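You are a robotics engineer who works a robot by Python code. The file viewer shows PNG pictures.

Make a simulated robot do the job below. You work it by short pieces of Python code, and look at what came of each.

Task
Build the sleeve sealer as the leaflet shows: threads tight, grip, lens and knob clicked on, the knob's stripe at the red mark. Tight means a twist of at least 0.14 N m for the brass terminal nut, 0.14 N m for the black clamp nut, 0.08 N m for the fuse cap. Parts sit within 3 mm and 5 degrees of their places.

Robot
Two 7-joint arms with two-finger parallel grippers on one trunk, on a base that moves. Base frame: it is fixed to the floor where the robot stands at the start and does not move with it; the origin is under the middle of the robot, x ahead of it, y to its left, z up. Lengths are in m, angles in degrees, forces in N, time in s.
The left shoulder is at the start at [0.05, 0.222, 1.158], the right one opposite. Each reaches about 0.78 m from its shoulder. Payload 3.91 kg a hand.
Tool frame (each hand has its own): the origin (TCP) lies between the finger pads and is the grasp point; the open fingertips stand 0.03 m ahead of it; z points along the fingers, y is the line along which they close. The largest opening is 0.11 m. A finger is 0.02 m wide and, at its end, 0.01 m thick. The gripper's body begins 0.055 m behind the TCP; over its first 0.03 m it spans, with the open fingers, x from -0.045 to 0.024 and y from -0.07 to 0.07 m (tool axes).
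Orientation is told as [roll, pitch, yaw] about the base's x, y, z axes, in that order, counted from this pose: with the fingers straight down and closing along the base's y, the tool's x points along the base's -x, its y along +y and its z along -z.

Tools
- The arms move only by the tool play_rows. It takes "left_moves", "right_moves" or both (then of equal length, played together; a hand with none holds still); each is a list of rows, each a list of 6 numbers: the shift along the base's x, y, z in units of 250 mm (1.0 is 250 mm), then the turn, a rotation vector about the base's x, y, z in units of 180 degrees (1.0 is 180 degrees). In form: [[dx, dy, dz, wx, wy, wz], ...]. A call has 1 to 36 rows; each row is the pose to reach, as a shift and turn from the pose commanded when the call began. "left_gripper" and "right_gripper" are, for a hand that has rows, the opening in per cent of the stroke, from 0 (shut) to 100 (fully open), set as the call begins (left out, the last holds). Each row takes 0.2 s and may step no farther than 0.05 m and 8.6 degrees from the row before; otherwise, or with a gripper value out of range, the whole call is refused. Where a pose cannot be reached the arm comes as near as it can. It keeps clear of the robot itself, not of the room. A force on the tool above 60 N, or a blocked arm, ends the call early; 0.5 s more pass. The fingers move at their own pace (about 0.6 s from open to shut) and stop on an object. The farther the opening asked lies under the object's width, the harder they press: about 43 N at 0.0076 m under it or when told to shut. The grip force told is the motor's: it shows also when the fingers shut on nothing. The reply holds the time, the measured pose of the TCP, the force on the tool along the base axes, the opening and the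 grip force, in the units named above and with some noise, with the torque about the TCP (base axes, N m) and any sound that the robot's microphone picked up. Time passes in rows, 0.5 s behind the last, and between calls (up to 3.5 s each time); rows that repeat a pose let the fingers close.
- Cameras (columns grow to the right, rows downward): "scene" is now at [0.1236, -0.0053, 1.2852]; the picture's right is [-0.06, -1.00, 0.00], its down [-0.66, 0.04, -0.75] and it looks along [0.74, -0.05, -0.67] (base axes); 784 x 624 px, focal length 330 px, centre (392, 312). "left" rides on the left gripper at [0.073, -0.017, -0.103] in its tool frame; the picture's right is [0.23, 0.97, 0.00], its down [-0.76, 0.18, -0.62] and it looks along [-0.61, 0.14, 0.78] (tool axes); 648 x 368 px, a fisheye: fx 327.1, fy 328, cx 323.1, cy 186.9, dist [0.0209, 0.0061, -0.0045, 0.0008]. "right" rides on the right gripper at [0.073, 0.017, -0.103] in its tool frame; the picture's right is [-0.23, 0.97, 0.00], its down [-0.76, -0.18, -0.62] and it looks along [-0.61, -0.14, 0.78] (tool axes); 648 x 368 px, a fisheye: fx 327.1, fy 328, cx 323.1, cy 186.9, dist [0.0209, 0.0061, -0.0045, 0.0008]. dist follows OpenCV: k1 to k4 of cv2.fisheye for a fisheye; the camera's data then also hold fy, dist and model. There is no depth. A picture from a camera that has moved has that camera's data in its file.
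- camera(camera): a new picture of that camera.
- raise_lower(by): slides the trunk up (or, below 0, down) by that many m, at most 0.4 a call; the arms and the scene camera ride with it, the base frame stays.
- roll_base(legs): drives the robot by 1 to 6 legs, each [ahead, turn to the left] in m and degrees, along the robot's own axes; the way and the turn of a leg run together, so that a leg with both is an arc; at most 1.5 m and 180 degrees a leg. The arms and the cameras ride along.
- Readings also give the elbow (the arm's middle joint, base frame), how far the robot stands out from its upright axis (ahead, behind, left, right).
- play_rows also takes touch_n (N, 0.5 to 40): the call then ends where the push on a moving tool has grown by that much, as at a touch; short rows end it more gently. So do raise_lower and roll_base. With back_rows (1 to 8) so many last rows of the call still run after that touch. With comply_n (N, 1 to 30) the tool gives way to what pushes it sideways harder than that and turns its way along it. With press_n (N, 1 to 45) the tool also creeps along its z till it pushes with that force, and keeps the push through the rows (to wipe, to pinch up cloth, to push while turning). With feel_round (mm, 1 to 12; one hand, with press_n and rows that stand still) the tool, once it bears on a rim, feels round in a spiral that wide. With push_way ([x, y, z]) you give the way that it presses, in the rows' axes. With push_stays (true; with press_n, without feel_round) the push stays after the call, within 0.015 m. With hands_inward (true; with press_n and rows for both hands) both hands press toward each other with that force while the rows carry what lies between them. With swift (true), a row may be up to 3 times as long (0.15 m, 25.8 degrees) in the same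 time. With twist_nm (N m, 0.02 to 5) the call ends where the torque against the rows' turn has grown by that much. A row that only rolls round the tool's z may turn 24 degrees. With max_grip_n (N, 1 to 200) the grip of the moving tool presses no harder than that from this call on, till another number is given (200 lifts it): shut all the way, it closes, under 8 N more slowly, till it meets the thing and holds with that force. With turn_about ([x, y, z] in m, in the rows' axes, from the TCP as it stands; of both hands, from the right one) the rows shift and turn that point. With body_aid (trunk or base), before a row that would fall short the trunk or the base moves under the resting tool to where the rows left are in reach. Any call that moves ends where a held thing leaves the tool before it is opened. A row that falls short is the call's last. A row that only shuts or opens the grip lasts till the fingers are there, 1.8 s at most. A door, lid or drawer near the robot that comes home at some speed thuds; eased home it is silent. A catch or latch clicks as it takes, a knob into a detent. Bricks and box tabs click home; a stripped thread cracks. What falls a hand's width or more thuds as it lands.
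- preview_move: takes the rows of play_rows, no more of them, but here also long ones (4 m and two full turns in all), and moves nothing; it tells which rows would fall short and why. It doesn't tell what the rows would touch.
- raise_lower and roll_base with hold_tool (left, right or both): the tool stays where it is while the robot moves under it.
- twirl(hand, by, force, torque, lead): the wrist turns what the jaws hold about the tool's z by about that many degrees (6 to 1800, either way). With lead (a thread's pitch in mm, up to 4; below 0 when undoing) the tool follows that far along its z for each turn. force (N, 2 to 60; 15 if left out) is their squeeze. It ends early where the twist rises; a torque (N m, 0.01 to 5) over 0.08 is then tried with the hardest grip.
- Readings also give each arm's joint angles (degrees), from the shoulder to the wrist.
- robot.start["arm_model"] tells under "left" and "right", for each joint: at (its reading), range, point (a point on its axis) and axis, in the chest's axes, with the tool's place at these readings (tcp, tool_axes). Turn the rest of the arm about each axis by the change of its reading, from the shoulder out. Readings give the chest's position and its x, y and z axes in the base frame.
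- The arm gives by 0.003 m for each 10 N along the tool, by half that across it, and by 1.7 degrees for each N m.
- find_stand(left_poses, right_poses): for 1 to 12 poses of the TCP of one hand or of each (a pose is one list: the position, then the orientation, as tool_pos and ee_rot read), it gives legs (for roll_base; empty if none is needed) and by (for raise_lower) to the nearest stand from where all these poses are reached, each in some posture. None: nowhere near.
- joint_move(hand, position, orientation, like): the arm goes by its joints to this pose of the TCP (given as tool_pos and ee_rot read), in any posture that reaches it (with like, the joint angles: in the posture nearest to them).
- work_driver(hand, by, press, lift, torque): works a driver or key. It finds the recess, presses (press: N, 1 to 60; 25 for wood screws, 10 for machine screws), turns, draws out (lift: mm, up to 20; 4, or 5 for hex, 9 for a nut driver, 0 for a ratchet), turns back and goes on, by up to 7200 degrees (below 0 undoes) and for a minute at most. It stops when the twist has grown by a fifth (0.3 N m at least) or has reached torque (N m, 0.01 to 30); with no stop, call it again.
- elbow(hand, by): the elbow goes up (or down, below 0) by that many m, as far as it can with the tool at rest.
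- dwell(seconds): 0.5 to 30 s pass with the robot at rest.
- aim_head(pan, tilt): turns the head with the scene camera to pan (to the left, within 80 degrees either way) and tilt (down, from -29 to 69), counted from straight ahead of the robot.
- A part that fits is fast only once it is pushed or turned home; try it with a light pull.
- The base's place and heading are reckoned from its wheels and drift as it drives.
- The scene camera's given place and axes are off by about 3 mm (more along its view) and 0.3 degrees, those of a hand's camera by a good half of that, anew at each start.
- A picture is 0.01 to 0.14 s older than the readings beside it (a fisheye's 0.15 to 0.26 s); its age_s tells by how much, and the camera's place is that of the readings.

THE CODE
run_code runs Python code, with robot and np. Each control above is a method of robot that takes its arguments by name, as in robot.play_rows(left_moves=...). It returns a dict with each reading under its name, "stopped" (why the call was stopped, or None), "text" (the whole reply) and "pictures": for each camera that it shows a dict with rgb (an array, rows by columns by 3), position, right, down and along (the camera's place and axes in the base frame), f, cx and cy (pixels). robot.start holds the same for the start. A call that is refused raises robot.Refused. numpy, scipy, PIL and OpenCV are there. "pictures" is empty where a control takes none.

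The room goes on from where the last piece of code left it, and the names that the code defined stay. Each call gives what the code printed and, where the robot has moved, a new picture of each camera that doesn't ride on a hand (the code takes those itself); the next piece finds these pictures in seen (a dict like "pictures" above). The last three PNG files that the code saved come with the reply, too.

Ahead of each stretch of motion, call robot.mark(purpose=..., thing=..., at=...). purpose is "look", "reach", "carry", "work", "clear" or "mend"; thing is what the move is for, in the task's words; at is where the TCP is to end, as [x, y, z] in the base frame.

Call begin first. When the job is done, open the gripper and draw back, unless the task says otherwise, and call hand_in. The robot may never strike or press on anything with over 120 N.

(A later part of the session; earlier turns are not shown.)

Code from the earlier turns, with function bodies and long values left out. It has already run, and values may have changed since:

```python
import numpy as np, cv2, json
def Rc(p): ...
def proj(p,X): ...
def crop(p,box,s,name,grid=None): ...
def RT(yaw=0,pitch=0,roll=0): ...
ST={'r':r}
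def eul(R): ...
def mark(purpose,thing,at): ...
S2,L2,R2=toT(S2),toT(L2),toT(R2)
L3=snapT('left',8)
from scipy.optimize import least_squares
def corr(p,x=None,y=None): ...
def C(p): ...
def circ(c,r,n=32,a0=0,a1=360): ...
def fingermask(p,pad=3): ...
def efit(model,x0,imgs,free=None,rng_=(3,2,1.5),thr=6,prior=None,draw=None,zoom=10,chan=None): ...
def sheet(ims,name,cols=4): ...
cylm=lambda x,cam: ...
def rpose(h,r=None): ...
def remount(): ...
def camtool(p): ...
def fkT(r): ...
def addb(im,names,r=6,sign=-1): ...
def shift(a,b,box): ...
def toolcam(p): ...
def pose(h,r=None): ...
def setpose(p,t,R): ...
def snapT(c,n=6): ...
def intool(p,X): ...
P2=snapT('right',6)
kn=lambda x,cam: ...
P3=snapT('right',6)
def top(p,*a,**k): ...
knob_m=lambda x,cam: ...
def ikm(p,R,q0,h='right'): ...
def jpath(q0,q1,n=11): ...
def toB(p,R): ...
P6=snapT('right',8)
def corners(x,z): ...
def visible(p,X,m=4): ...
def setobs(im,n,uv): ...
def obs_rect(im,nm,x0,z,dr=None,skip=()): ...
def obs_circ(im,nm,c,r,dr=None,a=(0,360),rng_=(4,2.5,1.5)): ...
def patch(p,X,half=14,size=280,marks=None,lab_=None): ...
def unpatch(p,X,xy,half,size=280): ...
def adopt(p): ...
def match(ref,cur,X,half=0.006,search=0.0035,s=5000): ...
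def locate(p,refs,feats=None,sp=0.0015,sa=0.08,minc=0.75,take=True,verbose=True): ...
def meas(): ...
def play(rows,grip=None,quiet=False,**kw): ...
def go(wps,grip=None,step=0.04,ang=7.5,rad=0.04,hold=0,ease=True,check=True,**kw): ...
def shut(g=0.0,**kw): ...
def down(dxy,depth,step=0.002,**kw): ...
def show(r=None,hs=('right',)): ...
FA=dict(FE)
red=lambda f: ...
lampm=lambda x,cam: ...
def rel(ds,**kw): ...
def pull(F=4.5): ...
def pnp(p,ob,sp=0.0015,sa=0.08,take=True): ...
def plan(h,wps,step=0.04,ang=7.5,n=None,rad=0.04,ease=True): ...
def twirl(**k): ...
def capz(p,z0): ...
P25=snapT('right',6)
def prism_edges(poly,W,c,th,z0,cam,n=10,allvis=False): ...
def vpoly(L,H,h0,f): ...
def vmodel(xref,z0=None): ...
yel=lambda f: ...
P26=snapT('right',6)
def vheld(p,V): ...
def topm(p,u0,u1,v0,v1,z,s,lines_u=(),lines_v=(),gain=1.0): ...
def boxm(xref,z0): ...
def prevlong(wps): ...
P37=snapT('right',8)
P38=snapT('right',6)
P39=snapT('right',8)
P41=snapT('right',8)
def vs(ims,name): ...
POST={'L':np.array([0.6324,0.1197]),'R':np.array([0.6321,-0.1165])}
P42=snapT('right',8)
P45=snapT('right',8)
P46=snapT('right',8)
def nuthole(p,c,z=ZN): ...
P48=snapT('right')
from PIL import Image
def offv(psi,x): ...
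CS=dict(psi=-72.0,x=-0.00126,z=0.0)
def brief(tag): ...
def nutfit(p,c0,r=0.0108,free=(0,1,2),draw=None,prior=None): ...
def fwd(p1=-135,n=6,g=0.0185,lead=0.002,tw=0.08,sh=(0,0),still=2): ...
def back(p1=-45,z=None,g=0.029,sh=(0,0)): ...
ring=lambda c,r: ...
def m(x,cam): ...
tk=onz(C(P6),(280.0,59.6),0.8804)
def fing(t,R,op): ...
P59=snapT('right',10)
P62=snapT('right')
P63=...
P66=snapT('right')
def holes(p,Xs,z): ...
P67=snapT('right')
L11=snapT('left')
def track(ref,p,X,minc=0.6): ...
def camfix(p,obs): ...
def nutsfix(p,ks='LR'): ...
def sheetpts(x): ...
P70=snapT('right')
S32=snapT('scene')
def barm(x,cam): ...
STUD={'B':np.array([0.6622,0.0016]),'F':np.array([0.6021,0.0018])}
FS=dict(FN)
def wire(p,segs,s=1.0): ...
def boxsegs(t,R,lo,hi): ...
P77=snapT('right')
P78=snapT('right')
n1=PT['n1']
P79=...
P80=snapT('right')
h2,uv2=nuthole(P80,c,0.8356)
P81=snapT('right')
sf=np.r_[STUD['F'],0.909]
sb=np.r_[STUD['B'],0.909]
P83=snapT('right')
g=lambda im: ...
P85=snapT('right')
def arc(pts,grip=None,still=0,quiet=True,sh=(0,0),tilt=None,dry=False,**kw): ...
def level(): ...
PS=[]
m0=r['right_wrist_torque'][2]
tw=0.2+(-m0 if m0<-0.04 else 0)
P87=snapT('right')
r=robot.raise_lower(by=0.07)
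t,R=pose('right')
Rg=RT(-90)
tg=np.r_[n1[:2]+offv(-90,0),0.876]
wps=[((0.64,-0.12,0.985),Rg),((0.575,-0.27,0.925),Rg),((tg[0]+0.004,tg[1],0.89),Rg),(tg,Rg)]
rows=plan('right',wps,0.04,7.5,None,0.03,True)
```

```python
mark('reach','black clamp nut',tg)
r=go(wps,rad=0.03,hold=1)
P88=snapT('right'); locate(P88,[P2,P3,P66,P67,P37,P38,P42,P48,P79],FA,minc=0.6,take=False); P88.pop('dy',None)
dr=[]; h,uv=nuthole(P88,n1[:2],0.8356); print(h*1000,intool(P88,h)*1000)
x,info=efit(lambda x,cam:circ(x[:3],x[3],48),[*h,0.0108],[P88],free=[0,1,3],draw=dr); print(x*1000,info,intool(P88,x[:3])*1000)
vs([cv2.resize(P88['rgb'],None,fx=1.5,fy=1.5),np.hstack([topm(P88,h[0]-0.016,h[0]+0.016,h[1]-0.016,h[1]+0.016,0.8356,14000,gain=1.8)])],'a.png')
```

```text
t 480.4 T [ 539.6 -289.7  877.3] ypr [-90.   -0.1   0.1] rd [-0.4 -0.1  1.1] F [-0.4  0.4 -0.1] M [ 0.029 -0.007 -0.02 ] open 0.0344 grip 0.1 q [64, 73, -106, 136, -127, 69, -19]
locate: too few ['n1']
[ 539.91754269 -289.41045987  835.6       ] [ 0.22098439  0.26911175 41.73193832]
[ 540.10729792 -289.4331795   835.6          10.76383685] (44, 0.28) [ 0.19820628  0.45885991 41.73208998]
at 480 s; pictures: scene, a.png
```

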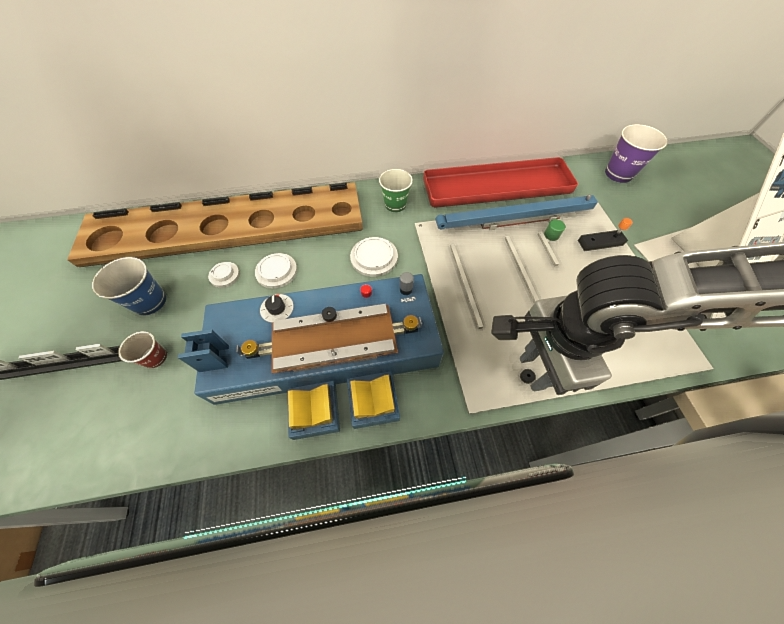

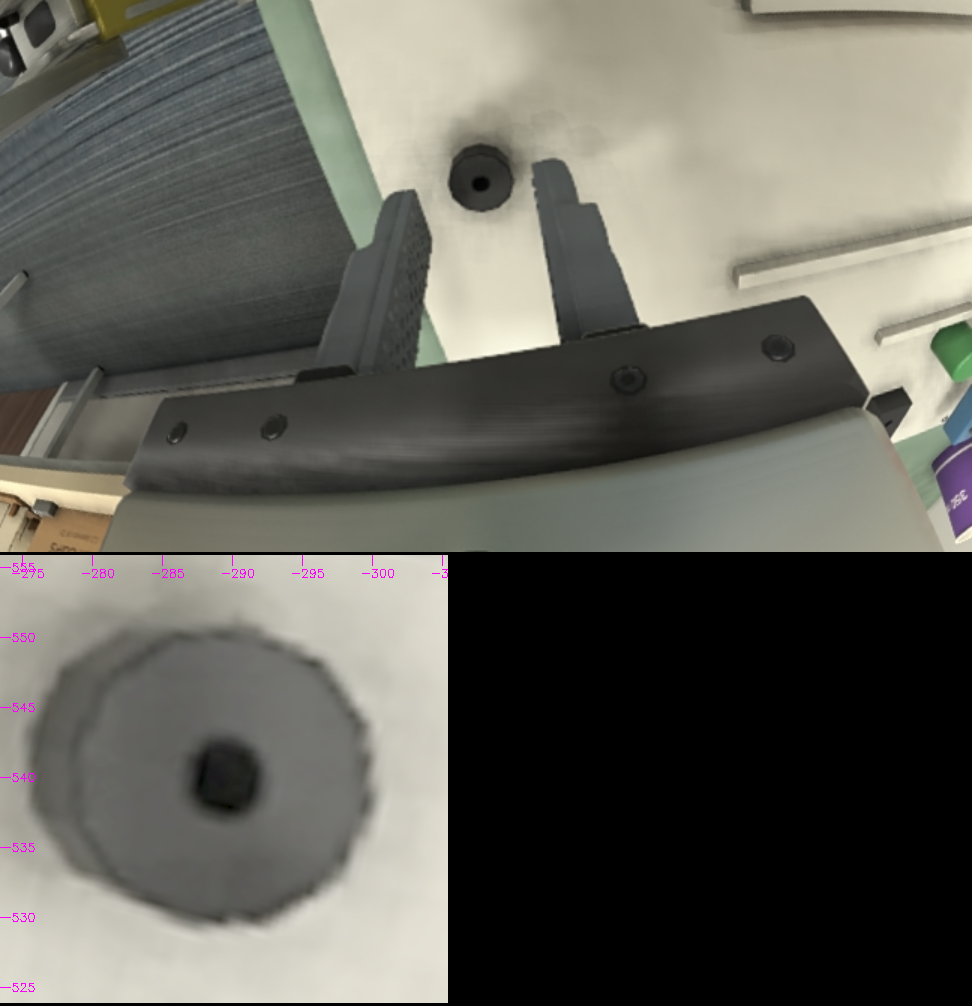

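```python
t,R=pose('right'); c=(x[:2]+h[:2])/2+[0,-0.0004]; tg=np.r_[c+offv(-87,0),t[2]-0.0185]; d=tg-t; print(d*1000)
mark('reach','black clamp nut',tg)
r=rel([(*(d*k),3*min(1,2*k)) for k in (0.4,0.8,0.97,1)])
r=shut(0.0)
P89=snapT('right'); t,R=pose('right')
h2,uv3=nuthole(P89,c,0.8356); print(h2*1000,intool(P89,h2)*1000,uv3,uv2)
dr=[]; x2,info=efit(lambda x,cam:circ(x[:3],x[3],48),[*h2,0.0108],[P89],free=[0,1,3],draw=dr,thr=3); print(x2*1000,info,intool(P89,x2[:3])*1000)
sheet([g(patch(p,p['tool'][0]+p['tool'][1]@np.array([0,0,0.024]),40,600)) for p in (P89,P80)],'a.png',2)
```

```text
[  0.66396852  -0.11779847 -18.5       ]
t 481.6 T [ 540.2 -289.7  858.9] ypr [-86.9  -0.1   0.1] rd [0.1 1.  0.3] F [-0.1 -0.4  0.9] M [ 0.03  -0.048 -0.02 ] open 0.0344 grip 0.0 q [62, 71, -107, 133, -129, 66, -21]
t 482.2 T [ 540.2 -289.6  858.9] ypr [-86.9  -0.1   0.1] rd [0.1 1.  0.2] Fm [ 0.1 -0.1  0. ] M [ 0.    0.   -0.03] open 0.0202 grip 42.9 q [62, 71, -107, 133, -129, 66, -21]
[ 539.82992248 -290.10850788  835.6       ] [-0.58472897 -0.44453327 23.25355645] [318.79046187 142.80599038] [318.63197461 140.4716384 ]
[ 539.96798591 -289.84941328  835.6          10.99417076] (23, 0.24) [-0.33351922 -0.29259811 23.25450321]
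at 482 s; pictures: scene, a.png
```

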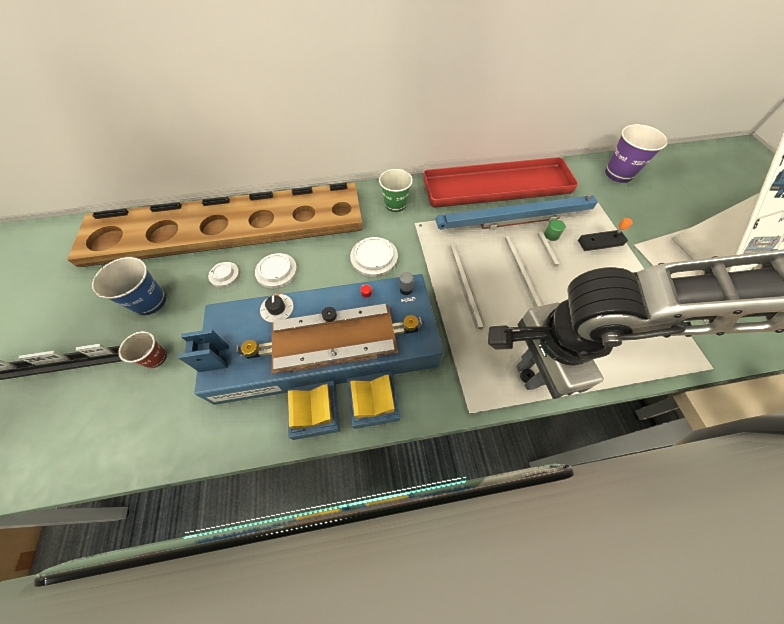

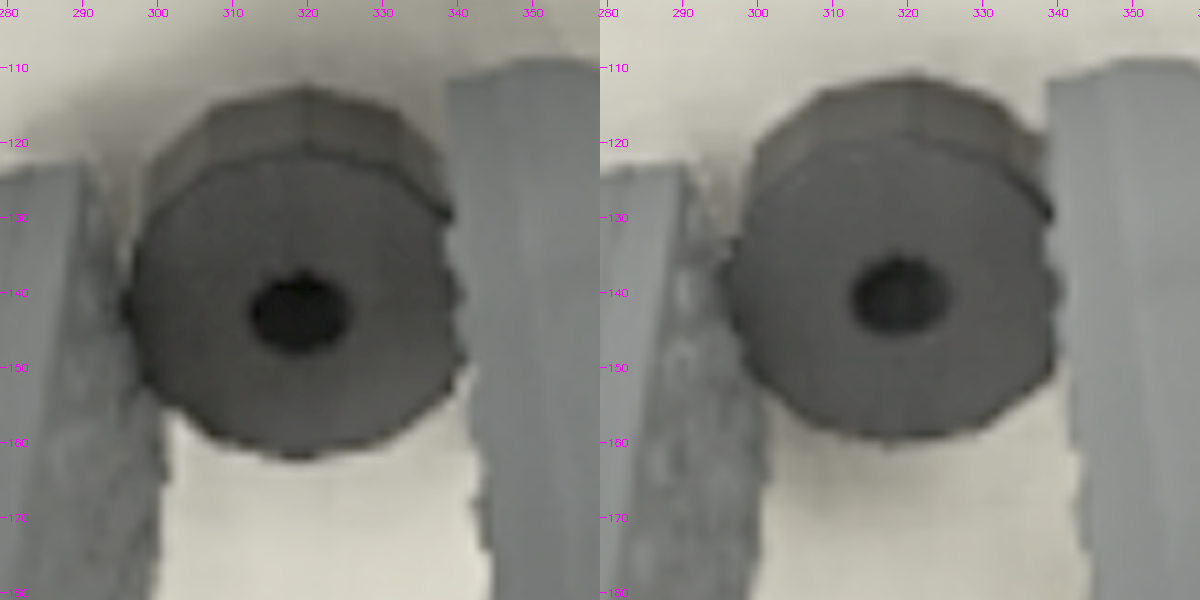

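```python
NH=np.array([-0.0008,-0.0003,0.0245]); HOLD=NH+[0,0,0.0107]
Rp=RT(-90); t,R=pose('right'); tg=np.r_[STUD['F'],0.9125]-Rp@HOLD+[-0.0005,-0.001,0]
mark('carry','black clamp nut',tg)
wps=[((t[0]+0.004,t[1],0.885),None),((0.585,-0.235,0.962),Rp),((0.60,-0.12,0.972),Rp),((tg[0],tg[1],0.972),Rp),(tg,Rp)]
r=go(wps,rad=0.04,hold=1)
P90=snapT('right')
locate(P90,[P42,P70,P77,P78,P81,P83],FS,minc=0.55)
t,R=pose('right'); X=t+R@HOLD; print(X*1000,eul(R))
h2,uv=nuthole(P90,(t+R@NH)[:2],(t+R@NH)[2]); print(uv,uv3)
vs([cv2.resize(P90['rgb'],None,fx=1.7,fy=1.7),np.hstack([g(patch(P90,sb,22,400,marks=[sb])),patch(P90,sf,30,400,marks=[sf,sf-[0,0,0.0105],X])])],'a.png')
```

```text
t 484.9 T [602.    2.6 946.9] ypr [-90.   0.  -0.] rd [-0.2 -0.  -0.2] F [-0.3  0.5  0. ] M [-0.037  0.018  0.   ] open 0.0202 grip 42.6 q [75, 9, -94, 108, -107, 88, 10]
locate: shift [1.2  1.08 0.99] sd [0.27 0.28 0.24] res {'lidhole': 0.3, 'matbl': 0.1, 'vb1': 0.1, 'vb2': 0.1, 'vb3': 0.0, 'lamp': 0.3, 'hFl': 0.2}
[602.87555087   2.91440073 912.6285513 ] [-90.07713323   0.00945379  -0.00025416]
[319.28814878 146.29093254] [318.79046187 142.80599038]
at 485 s; pictures: scene, a.png
```

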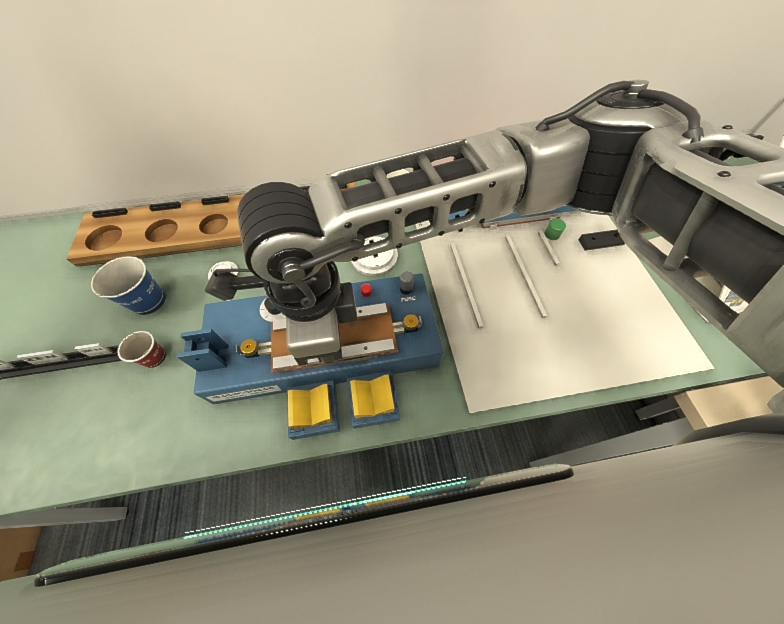

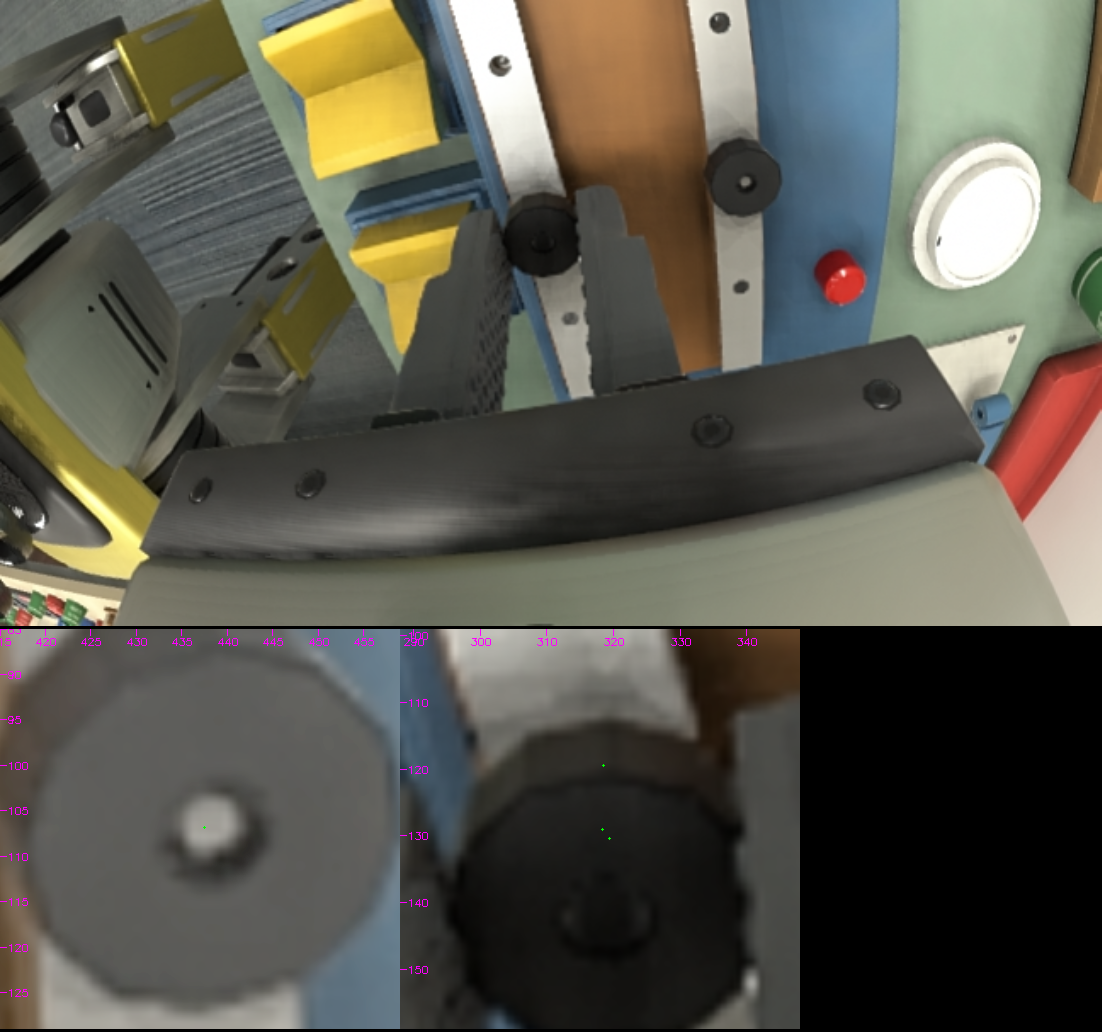

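```python
mark('carry','black clamp nut',(0.6024,0.0026,0.938))
d=(-0.0005,-0.0011); z0=pose('right')[0][2]
r=rel([(*d,-z/1000) for z in (0.5,1.5,2.5,3.5,5,6.5,8,9,10,11,12)],touch_n=3.5)
dz=z0-pose('right')[0][2]; print('sank',dz)
if dz<0.0075:
    r=play([[0.]*6]*3,press_n=5,feel_round=2)
P91=snapT('right'); locate(P91,[P42,P70,P77,P78,P90],FS,minc=0.55)
t,R=pose('right'); X=t+R@HOLD; print(X*1000,eul(R))
sheet([g(patch(P91,sf+[0,0,0.005],32,500)),g(patch(P85,sb+[0,0,0.005],32,500))],'a.png',2)
```

```text
t 487.3 T [602.6   2.4 935.9] ypr [-90.1   0.    0. ] rd [-0.5 -1.7  0.3] F [ 0.4 -1.3  2.5] M [-0.024 -0.015 -0.03 ] open 0.0202 grip 42.9 q [74, 9, -96, 108, -108, 87, 10]
sank 0.0119783917899009
locate: shift [-0.53 -0.43  0.34] sd [0.24 0.27 0.22] res {'lidhole': 0.3, 'matbl': 0.2, 'vb1': 0.1, 'vb2': 0.1, 'vb3': 0.0, 'lamp': 0.4, 'hFl': 0.1}
[601.86504673   1.10794208 900.9878516 ] [-90.06712476   0.02321344   0.02813807]
at 487 s; pictures: scene, a.png
```

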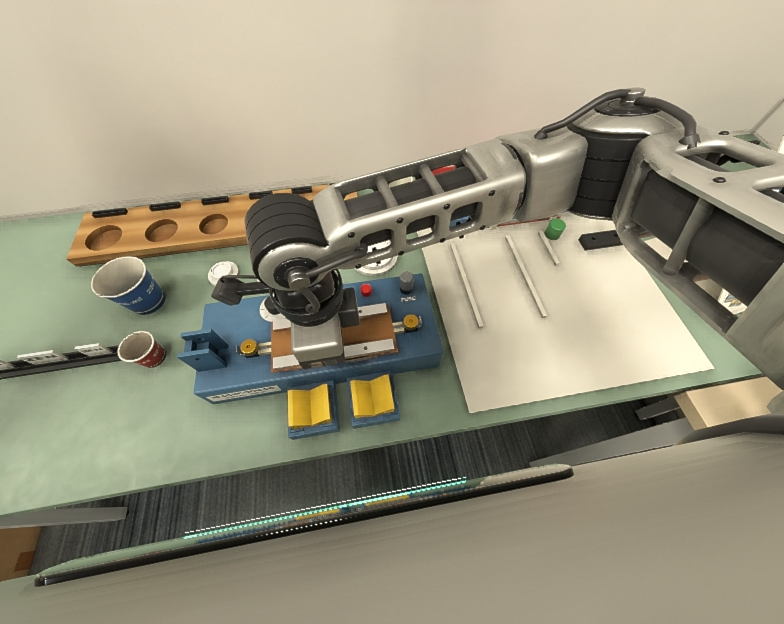

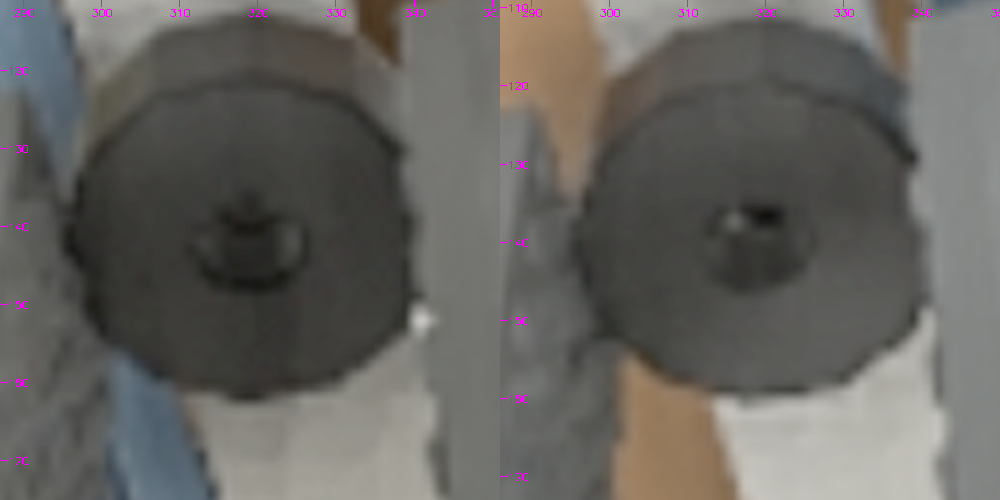

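```python
CS.update(psi=-90.0,x=-0.0003,z=0.0)
print(arc([(-90-150*k/10,-0.0003,0) for k in range(1,11)],dry=True))
mark('work','black clamp nut',(0.6021,0.0018,0.932))
r=arc([(-90-150*k/10,-0.0003,-0.0004*k/10) for k in range(1,11)],twist_nm=0.1,swift=True); brief('turn')
PS=[snapT('right',3)]
if not r['stopped']:
    for i in range(2):
        back(p1=60); r=fwd(p1=-240,n=13,lead=0.001); PS.append(snapT('right',3))
        if r['stopped']: break
sheet([g(patch(p,sf,45,380)) for p in PS],'a.png',4); print(CS)
```

```text
every row is in reach
turn t 489.7 T [601.8   1.2 935.8] yaw 119.8 F [1.  3.2 2. ] Mz 0.010 open 0.0202 grip 43.2  []
back t 493.6 T [601.5   1.4 935.8] yaw 60.1 F [-0.8  0.7  0.8] Mz -0.020 open 0.029 grip 0.1  []
fwd t 497.3 T [601.9   1.  934.8] yaw 119.7 F [1.4 0.6 3.1] Mz 0.030 open 0.0208 grip 11.2  []
back t 501.3 T [601.5   1.3 934.7] yaw 60.1 F [-0.4 -0.4  0. ] Mz -0.010 open 0.0289 grip 0.1  []
fwd t 505.0 T [601.7   1.  933.9] yaw 119.6 F [1.5 1.2 0. ] Mz 0.020 open 0.0209 grip 12.7  []
{'psi': -240.0, 'x': -0.0003, 'z': -0.0020666666666666663}
at 505 s; pictures: scene, a.png
```

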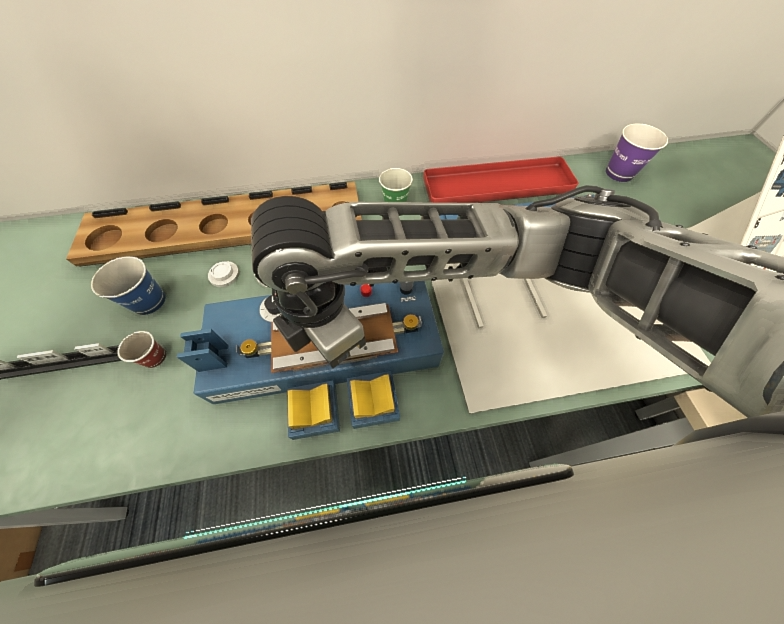

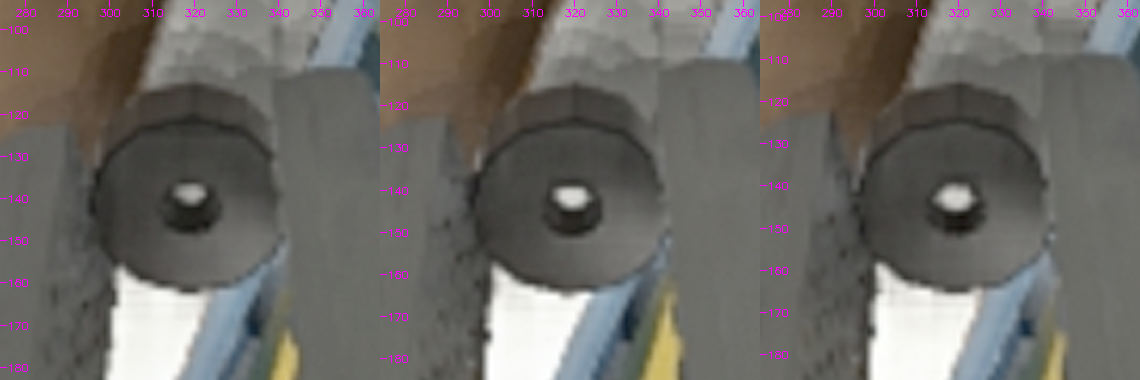

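```python
PS=[]; tot=750
for p1,e,n in ((60,-240,13),(60,-240,13),(0,-180,12)):
    back(p1=p1); r=fwd(p1=e,n=n,lead=0.001); PS.append(snapT('right',3)); tot+=p1-CS['psi']
    if r['stopped']: break
print('total',tot)
if r['stopped'] and tot>1400:
    r=shut(0.0,quiet=True); brief('shut')
    m0=r['right_wrist_torque'][2]; tw=0.2+(-m0 if m0<-0.04 else 0)
    r=fwd(p1=CS['psi']-45,n=30,g=0.0,lead=0.001,tw=tw,still=0); print(tw,r['stopped'],CS); PS.append(snapT('right'))
sheet([g(patch(p,sf,45,380)) for p in PS],'a.png',4); print(CS)
```

```text
back t 508.9 T [601.4   1.2 933.9] yaw 60.1 F [-0.1 -0.1 -0.6] Mz 0.010 open 0.0287 grip 0.1  []
fwd t 512.7 T [601.8   0.8 933. ] yaw 119.3 F [ 1.8  0.9 -0.7] Mz -0.050 open 0.0207 grip 13.0  []
back t 516.6 T [601.5   1.  932.9] yaw 60.3 F [ 0.8  0.2 -0.5] Mz 0.010 open 0.0287 grip 0.1  []
fwd t 520.3 T [601.7   0.6 932.2] yaw 119.5 F [ 1.9  0.7 -0.4] Mz 0.030 open 0.0207 grip 12.6  []
back t 523.5 T [601.5   1.1 932.1] yaw -0.0 F [-0.1  0.8  0. ] Mz 0.010 open 0.0289 grip 0.0  []
fwd t 526.1 T [602.5   1.7 932.3] yaw -88.6 F [0.5 0.2 0.3] Mz -0.040 open 0.0209 grip 12.0 STOP stopped in row 9 (right hand): the torque grew by the amount asked; the commanded pose is  []
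total 1438.5742369194254
shut t 526.5 T [602.5   1.7 932.3] yaw -88.5 F [0.3 0.5 0.1] Mz 0.030 open 0.0207 grip 41.6  []
fwd t 532.5 T [602.7   1.4 932.1] yaw -110.1 F [-0.1 -0.2  0. ] Mz -0.170 open 0.0207 grip 41.7 STOP stopped in row 16 (right hand): the torque grew by the amount asked; the commanded pose is []
0.2 stopped in row 16 (right hand): the torque grew by the amount asked; the commanded pose is now the measured one {'psi': np.float64(-110.09803119461365), 'x': -0.0003, 'z': -0.004039161197762816}
{'psi': np.float64(-110.09803119461365), 'x': -0.0003, 'z': -0.004039161197762816}
at 533 s; pictures: scene, a.png
```

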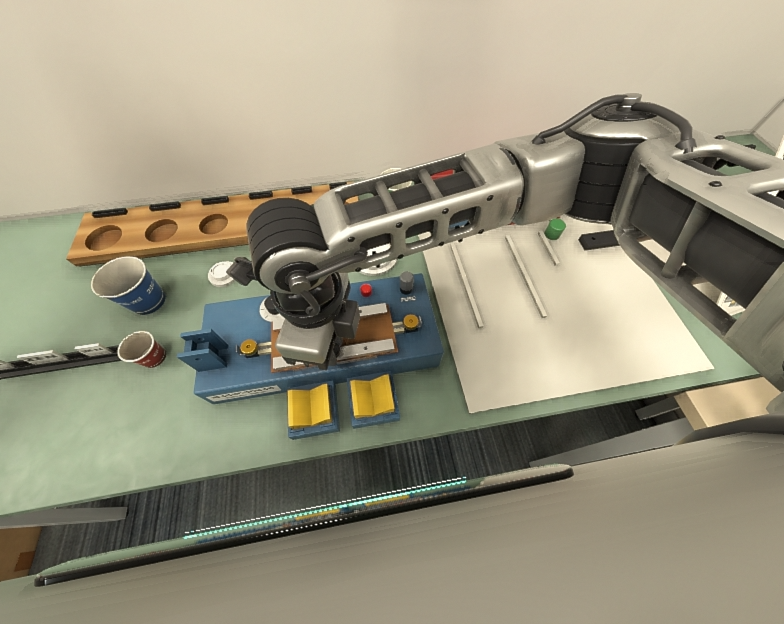

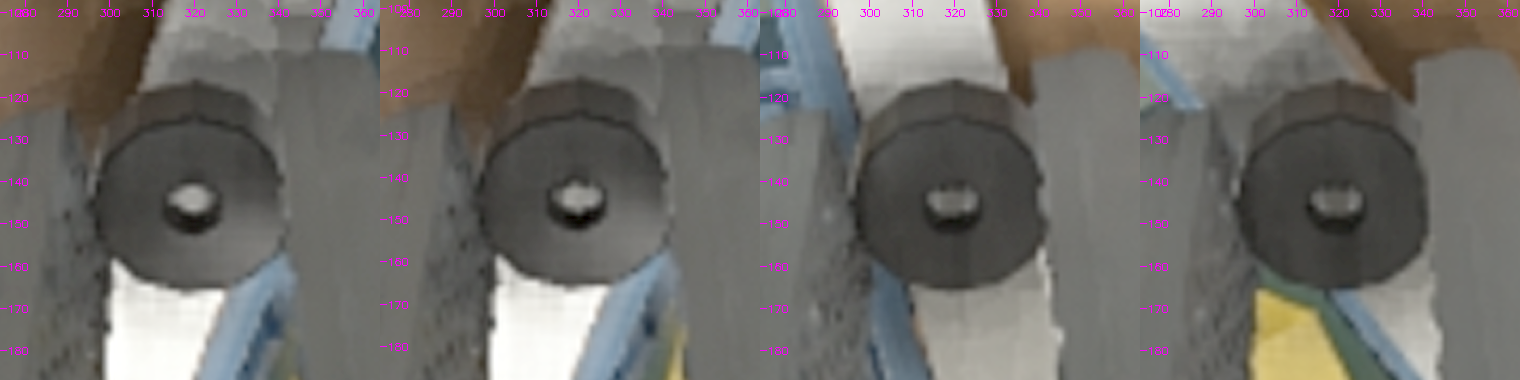

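```python
for n in ('P24','P25','P26','P27','P39','P41','P45','P46'): p=globals()[n]; print(n,(p['tool'][0]*1000).round(1),eul(p['tool'][1]).round(1))
Image.fromarray(np.vstack([np.hstack([P25['rgb'],P26['rgb']]),np.hstack([P39['rgb'],P41['rgb']]),np.hstack([P45['rgb'],P46['rgb']])])).save('a.png')
crop(S32,(425,150,665,235),6,'c.png',20);
```

```text
P24 [ 702.2 -123.2  935.1] [179.4   0.9  -0.2]
P25 [ 702.5 -123.9  933. ] [-118.6    1.    -1. ]
P26 [ 816.3 -306.4  897. ] [-169.3    0.1   -0.1]
P27 [ 816.4 -305.3  864.6] [-169.1    0.1   -0.2]
P39 [ 764.8 -334.7  888. ] [-90.    0.2   0.1]
P41 [ 765.9 -333.1  858.6] [-90.    0.2   0.1]
P45 [ 804.8 -374.2  888.6] [-90.1  -0.1  -0. ]
P46 [ 806.6 -374.9  861.6] [-83.    0.    0.1]
at 533 s; pictures: a.png, c.png
```

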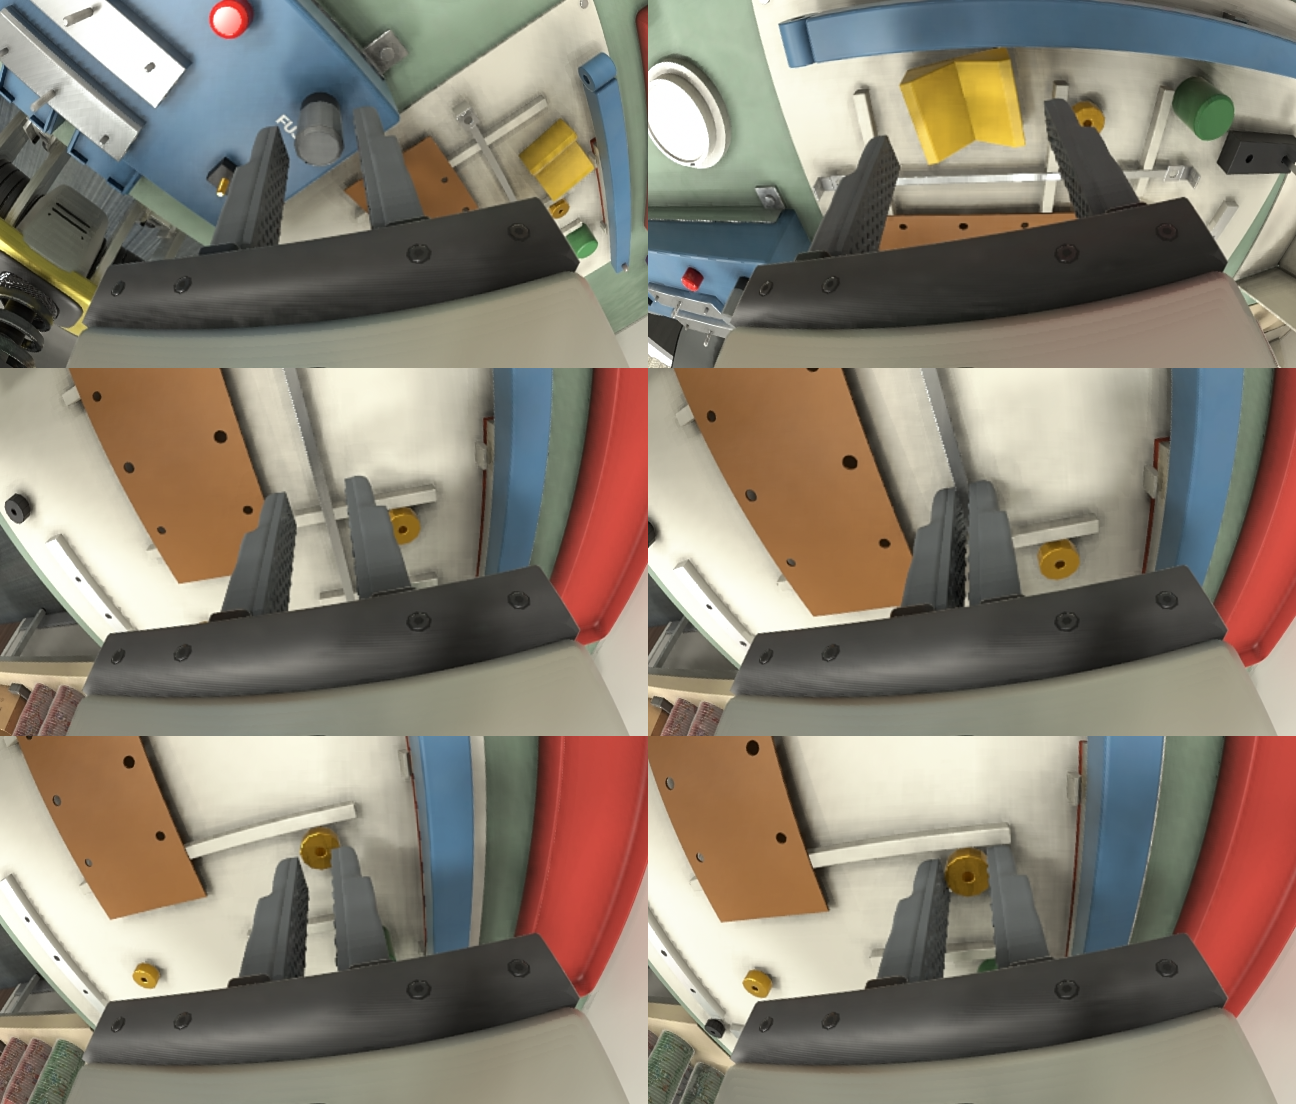

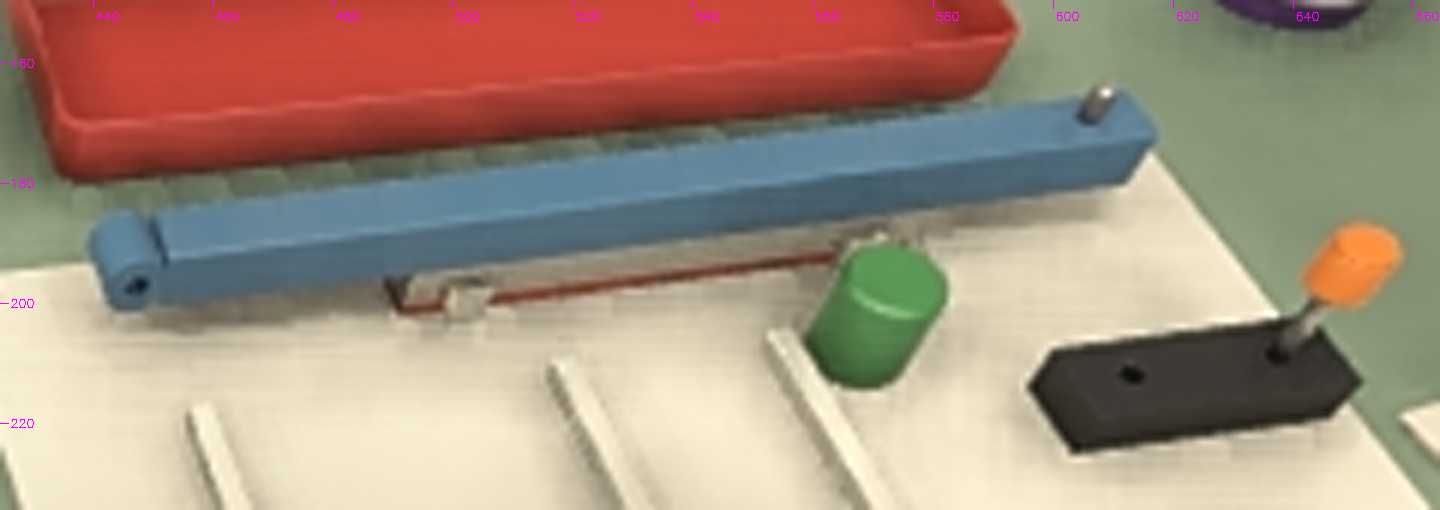

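```python
BC=np.array([0.632,0.178,0.92])
L17=snapT('left',10); S38=snapT('scene',10)
cands=[(n,p) for n,p in globals().items() if n[0] in 'PSL' and n[1:].isdigit() and isinstance(p,dict) and 'cam' in p and n not in ('S0','S1','L0')]
for n,p in cands:
    uv=proj(C(p),BC); H,W=p['rgb'].shape[:2]
    if p['cam']!='scene' and 0<uv[0]<W and 0<uv[1]<H-100: print(n,uv.round(0),C(p)['position'].round(3))
g2=lambda im: np.clip(255*(im/255.)**0.7,0,255).astype(np.uint8)
sheet([g2(patch(p,BC,h_,500)) for p,h_ in ((S32,40),(S38,40),(L2,50),(L3,50),(L11,45),(L17,45))],'a.png',3)
```

```text
L2 [427.  55.] [0.559 0.028 1.316]
L3 [144.  44.] [0.529 0.343 1.233]
P6 [213. 239.] [0.765 0.066 1.062]
P18 [ 46. 260.] [ 0.776 -0.139  1.068]
P22 [ 45. 268.] [ 0.777 -0.139  1.062]
L4 [145.  44.] [0.529 0.343 1.233]
L5 [145.  44.] [0.529 0.343 1.233]
L6 [145.  44.] [0.529 0.343 1.233]
L7 [145.  44.] [0.529 0.343 1.233]
P58 [396.  16.] [0.598 0.179 1.049]
L8 [145.  44.] [0.529 0.343 1.233]
P59 [397.  16.] [0.598 0.179 1.049]
L9 [145.  44.] [0.529 0.343 1.233]
P60 [402.  20.] [0.599 0.179 1.036]
L10 [145.  44.] [0.529 0.343 1.233]
P61 [406.  21.] [0.599 0.179 1.031]
P62 [179.  81.] [0.693 0.153 1.031]
P63 [409.  24.] [0.599 0.179 1.028]
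P64 [376.   7.] [0.612 0.185 1.027]
L11 [145.  44.] [0.529 0.343 1.233]
L12 [145.  44.] [0.529 0.343 1.233]
L13 [145.  44.] [0.529 0.343 1.233]
L14 [145.  44.] [0.529 0.343 1.233]
L15 [145.  44.] [0.529 0.343 1.233]
L16 [145.  44.] [0.529 0.343 1.233]
L17 [171.  29.] [0.529 0.343 1.302]
at 533 s; pictures: a.png
```

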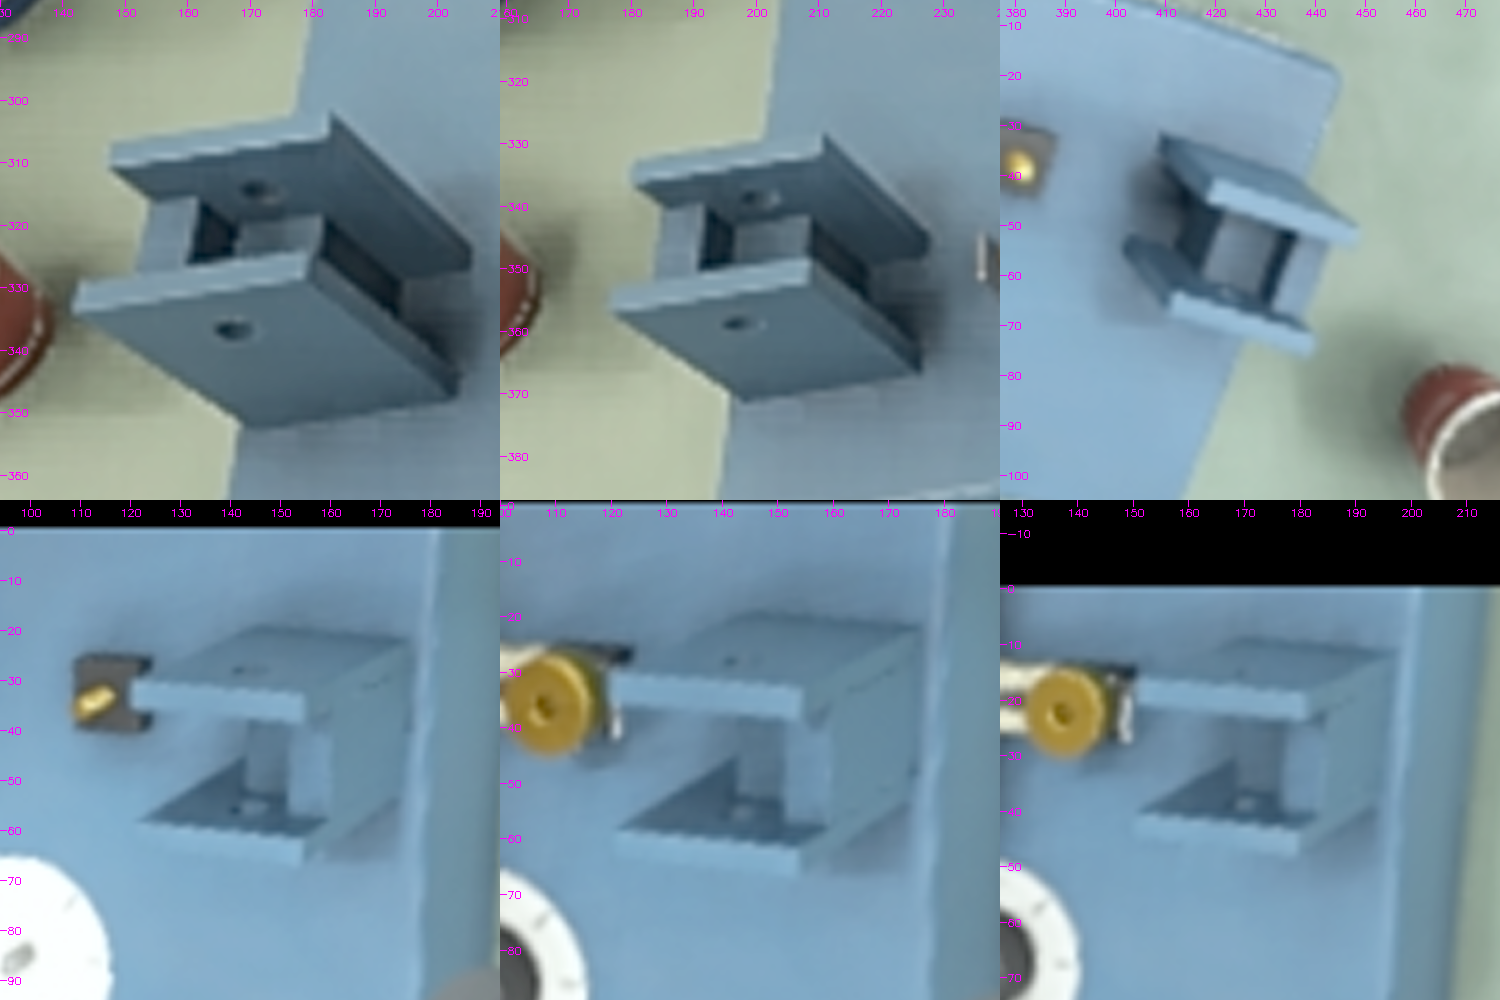

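```python
ims={'S32':S32,'S38':S38,'L2':L2,'L3':L3,'L11':L11,'L17':L17,'P6':P6,'P59':P59,'P62':P62,'P63':P63}
sheet([g2(patch(p,BC,h_,600)) for p,h_ in ((P6,70),(P59,90),(P62,90),(P63,90))],'a.png',2)
```

```text
at 533 s; pictures: a.png
```

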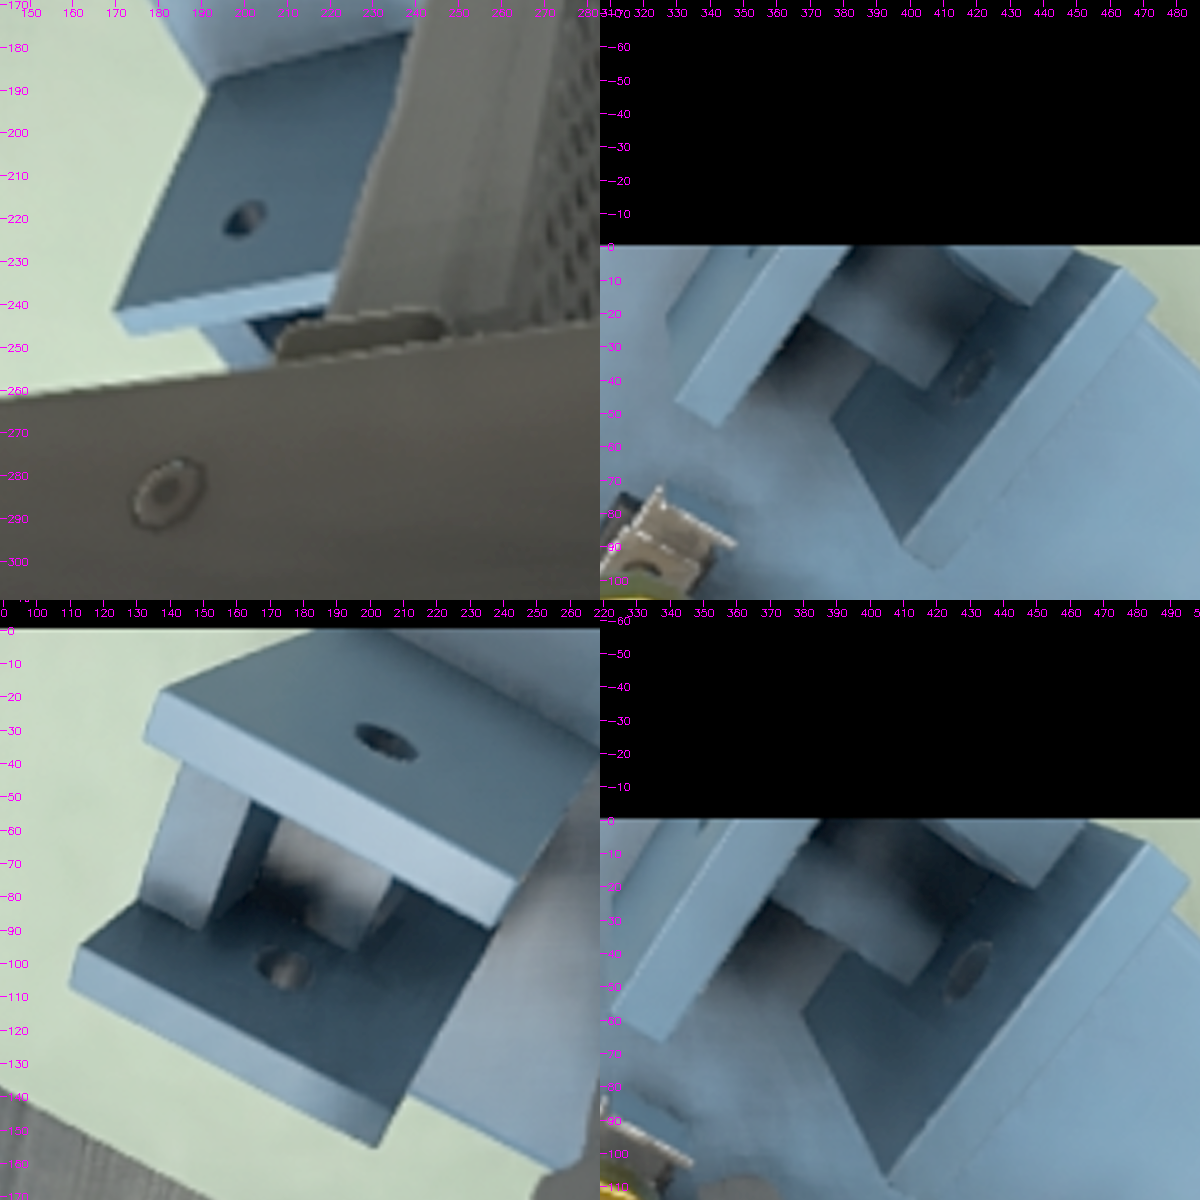

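```python
def bk(x,name):
    uc,G,T,v0,v1,zt,vh,zh,vr,zr,vb,zb=x[:12]
    U={'Fo':uc-G/2-T,'Fi':uc-G/2,'Bi':uc+G/2,'Bo':uc+G/2+T}[name[:2]]; k=name[2:]
    return np.array([U,*{'tl':(v1,zt),'tr':(v0,zt),'bl':(v1,0.8804),'br':(v0,0.8804),'h':(vh,zh),'rest':(vr,zr),'sr':(vb,zb),'sl':(v1,zb)}[k]])
OB={'P62':dict(Botl=(137.2,17.8),Bitl=(132.2,33.3),Botr=(243.8,75),Bitr=(237,89.5),Fitl=(113.3,94.3),Fotl=(110,107),Fitr=(207,141.5),Fotr=(201.8,155),Fisl=(130.8,80.7),Fisr=(150.8,90),Firest=(196,96),Boh=(205,33.5),Fih=(174.5,101.5)),
'P59':dict(Fotr=(329.7,46.3),Fitr=(341.8,54.3),Bitr=(397.5,88.5),Botr=(409,96.3),Bitl=(463.3,6),Botl=(474.3,16.3),Bibr=(376,51.7),Fobr=(326.5,21.5),Birest=(404.5,42.7),Bisr=(435.5,18.3),Bih=(418.5,39)),
'P63':dict(Bitr=(404.8,108),Bitl=(482.5,6),Botl=(495.7,18),Fitr=(337.3,66.5),Bibr=(379.2,58),Birest=(411,50),Bisr=(448.7,20.6),Bih=(429.5,45.5)),
'P6':dict(Botl=(169.7,241.7),Bitl=(173.2,247.3),Bobl=(192.2,189),Boh=(200,220)),
'S32':dict(Botl=(147.8,307),Bitl=(147.5,311),Botr=(182.7,302),Bitr=(182.3,306.3),Fitl=(142.3,329.3),Fotl=(141.7,334),Fitr=(179.5,323.8),Fotr=(179,328.5),Foh=(167.3,336.7),Bih=(171,314.5),Fobr=(203,347),Fobl=(168,353))}
ANCH={'P62':[((*POST['L'],0.9038),(315,127.8))],'P63':[((*POST['L'],0.9038),(313.3,131))],'P59':[(tk,(416.5,183.2)),((0.5908,0.0621,0.8892),(207.5,148.6))]}
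names=list(OB); x0=np.r_[0.632,0.024,0.006,0.157,0.2,0.945,0.177,0.93,0.17,0.918,0.19,0.932,np.zeros(6*len(names))]
def f(x):
    r=[]
    for i,n in enumerate(names):
        y=x[12+6*i:18+6*i]; q=corr(ims[n],None,y)
        for k,uv in OB[n].items(): r.append((proj(q,bk(x,k))-uv)/0.5)
        for X,uv in ANCH.get(n,[]): r.append((proj(q,np.array(X))-uv)/0.7)
        r.append(y/np.array([0.0005 if n=='P6' else 0.001]*3+[np.radians(0.12)]*3))
    return np.concatenate(r)
s=least_squares(f,x0,x_scale=0.001,loss='soft_l1'); BK=s.x[:12]; sd=np.sqrt(np.diag(np.linalg.inv(s.jac.T@s.jac)))
for k,a,b in zip('uc,G,T,v0,v1,zt,vh,zh,vr,zr,vb,zb'.split(','),BK,sd): print(k,round(a*1000,2),round(b*1000,2))
for i,n in enumerate(names):
    y=s.x[12+6*i:18+6*i]; q=corr(ims[n],None,y); print(n,(Rc(ims[n])@y[:3]*1000).round(1),{k:round(float(np.hypot(*(proj(q,bk(BK,k))-uv))),1) for k,uv in OB[n].items()})
```

```text
uc 632.27 0.26
G 24.68 0.2
T 5.64 0.13
v0 156.92 0.28
v1 196.88 0.36
zt 933.71 0.37
vh 176.86 0.31
zh 919.17 0.43
vr 171.25 0.32
zr 907.73 0.57
vb 187.68 0.34
zb 919.91 0.48
P62 [-0.9  1.1 -0.2] {'Botl': 0.3, 'Bitl': 0.7, 'Botr': 0.8, 'Bitr': 1.5, 'Fitl': 0.3, 'Fotl': 0.5, 'Fitr': 2.4, 'Fotr': 0.2, 'Fisl': 1.0, 'Fisr': 0.2, 'Firest': 0.5, 'Boh': 0.9, 'Fih': 0.1}
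P59 [-0.8  0.9 -0.4] {'Fotr': 0.4, 'Fitr': 1.0, 'Bitr': 0.9, 'Botr': 0.9, 'Bitl': 0.4, 'Botl': 0.9, 'Bibr': 0.6, 'Fobr': 0.5, 'Birest': 0.2, 'Bisr': 0.3, 'Bih': 0.7}
P63 [ 2.1  0.7 -1. ] {'Bitr': 1.6, 'Bitl': 0.8, 'Botl': 0.5, 'Fitr': 0.6, 'Bibr': 1.1, 'Birest': 0.7, 'Bisr': 0.5, 'Bih': 0.5}
P6 [ 0.1 -0.4 -0.2] {'Botl': 0.7, 'Bitl': 0.5, 'Bobl': 0.5, 'Boh': 0.4}
S32 [-0.3 -0.7 -0.1] {'Botl': 0.3, 'Bitl': 0.9, 'Botr': 0.5, 'Bitr': 0.6, 'Fitl': 0.3, 'Fotl': 0.3, 'Fitr': 0.3, 'Fotr': 0.3, 'Foh': 0.6, 'Bih': 0.9, 'Fobr': 0.9, 'Fobl': 1.5}
at 533 s; pictures: none, as the robot has not moved
```

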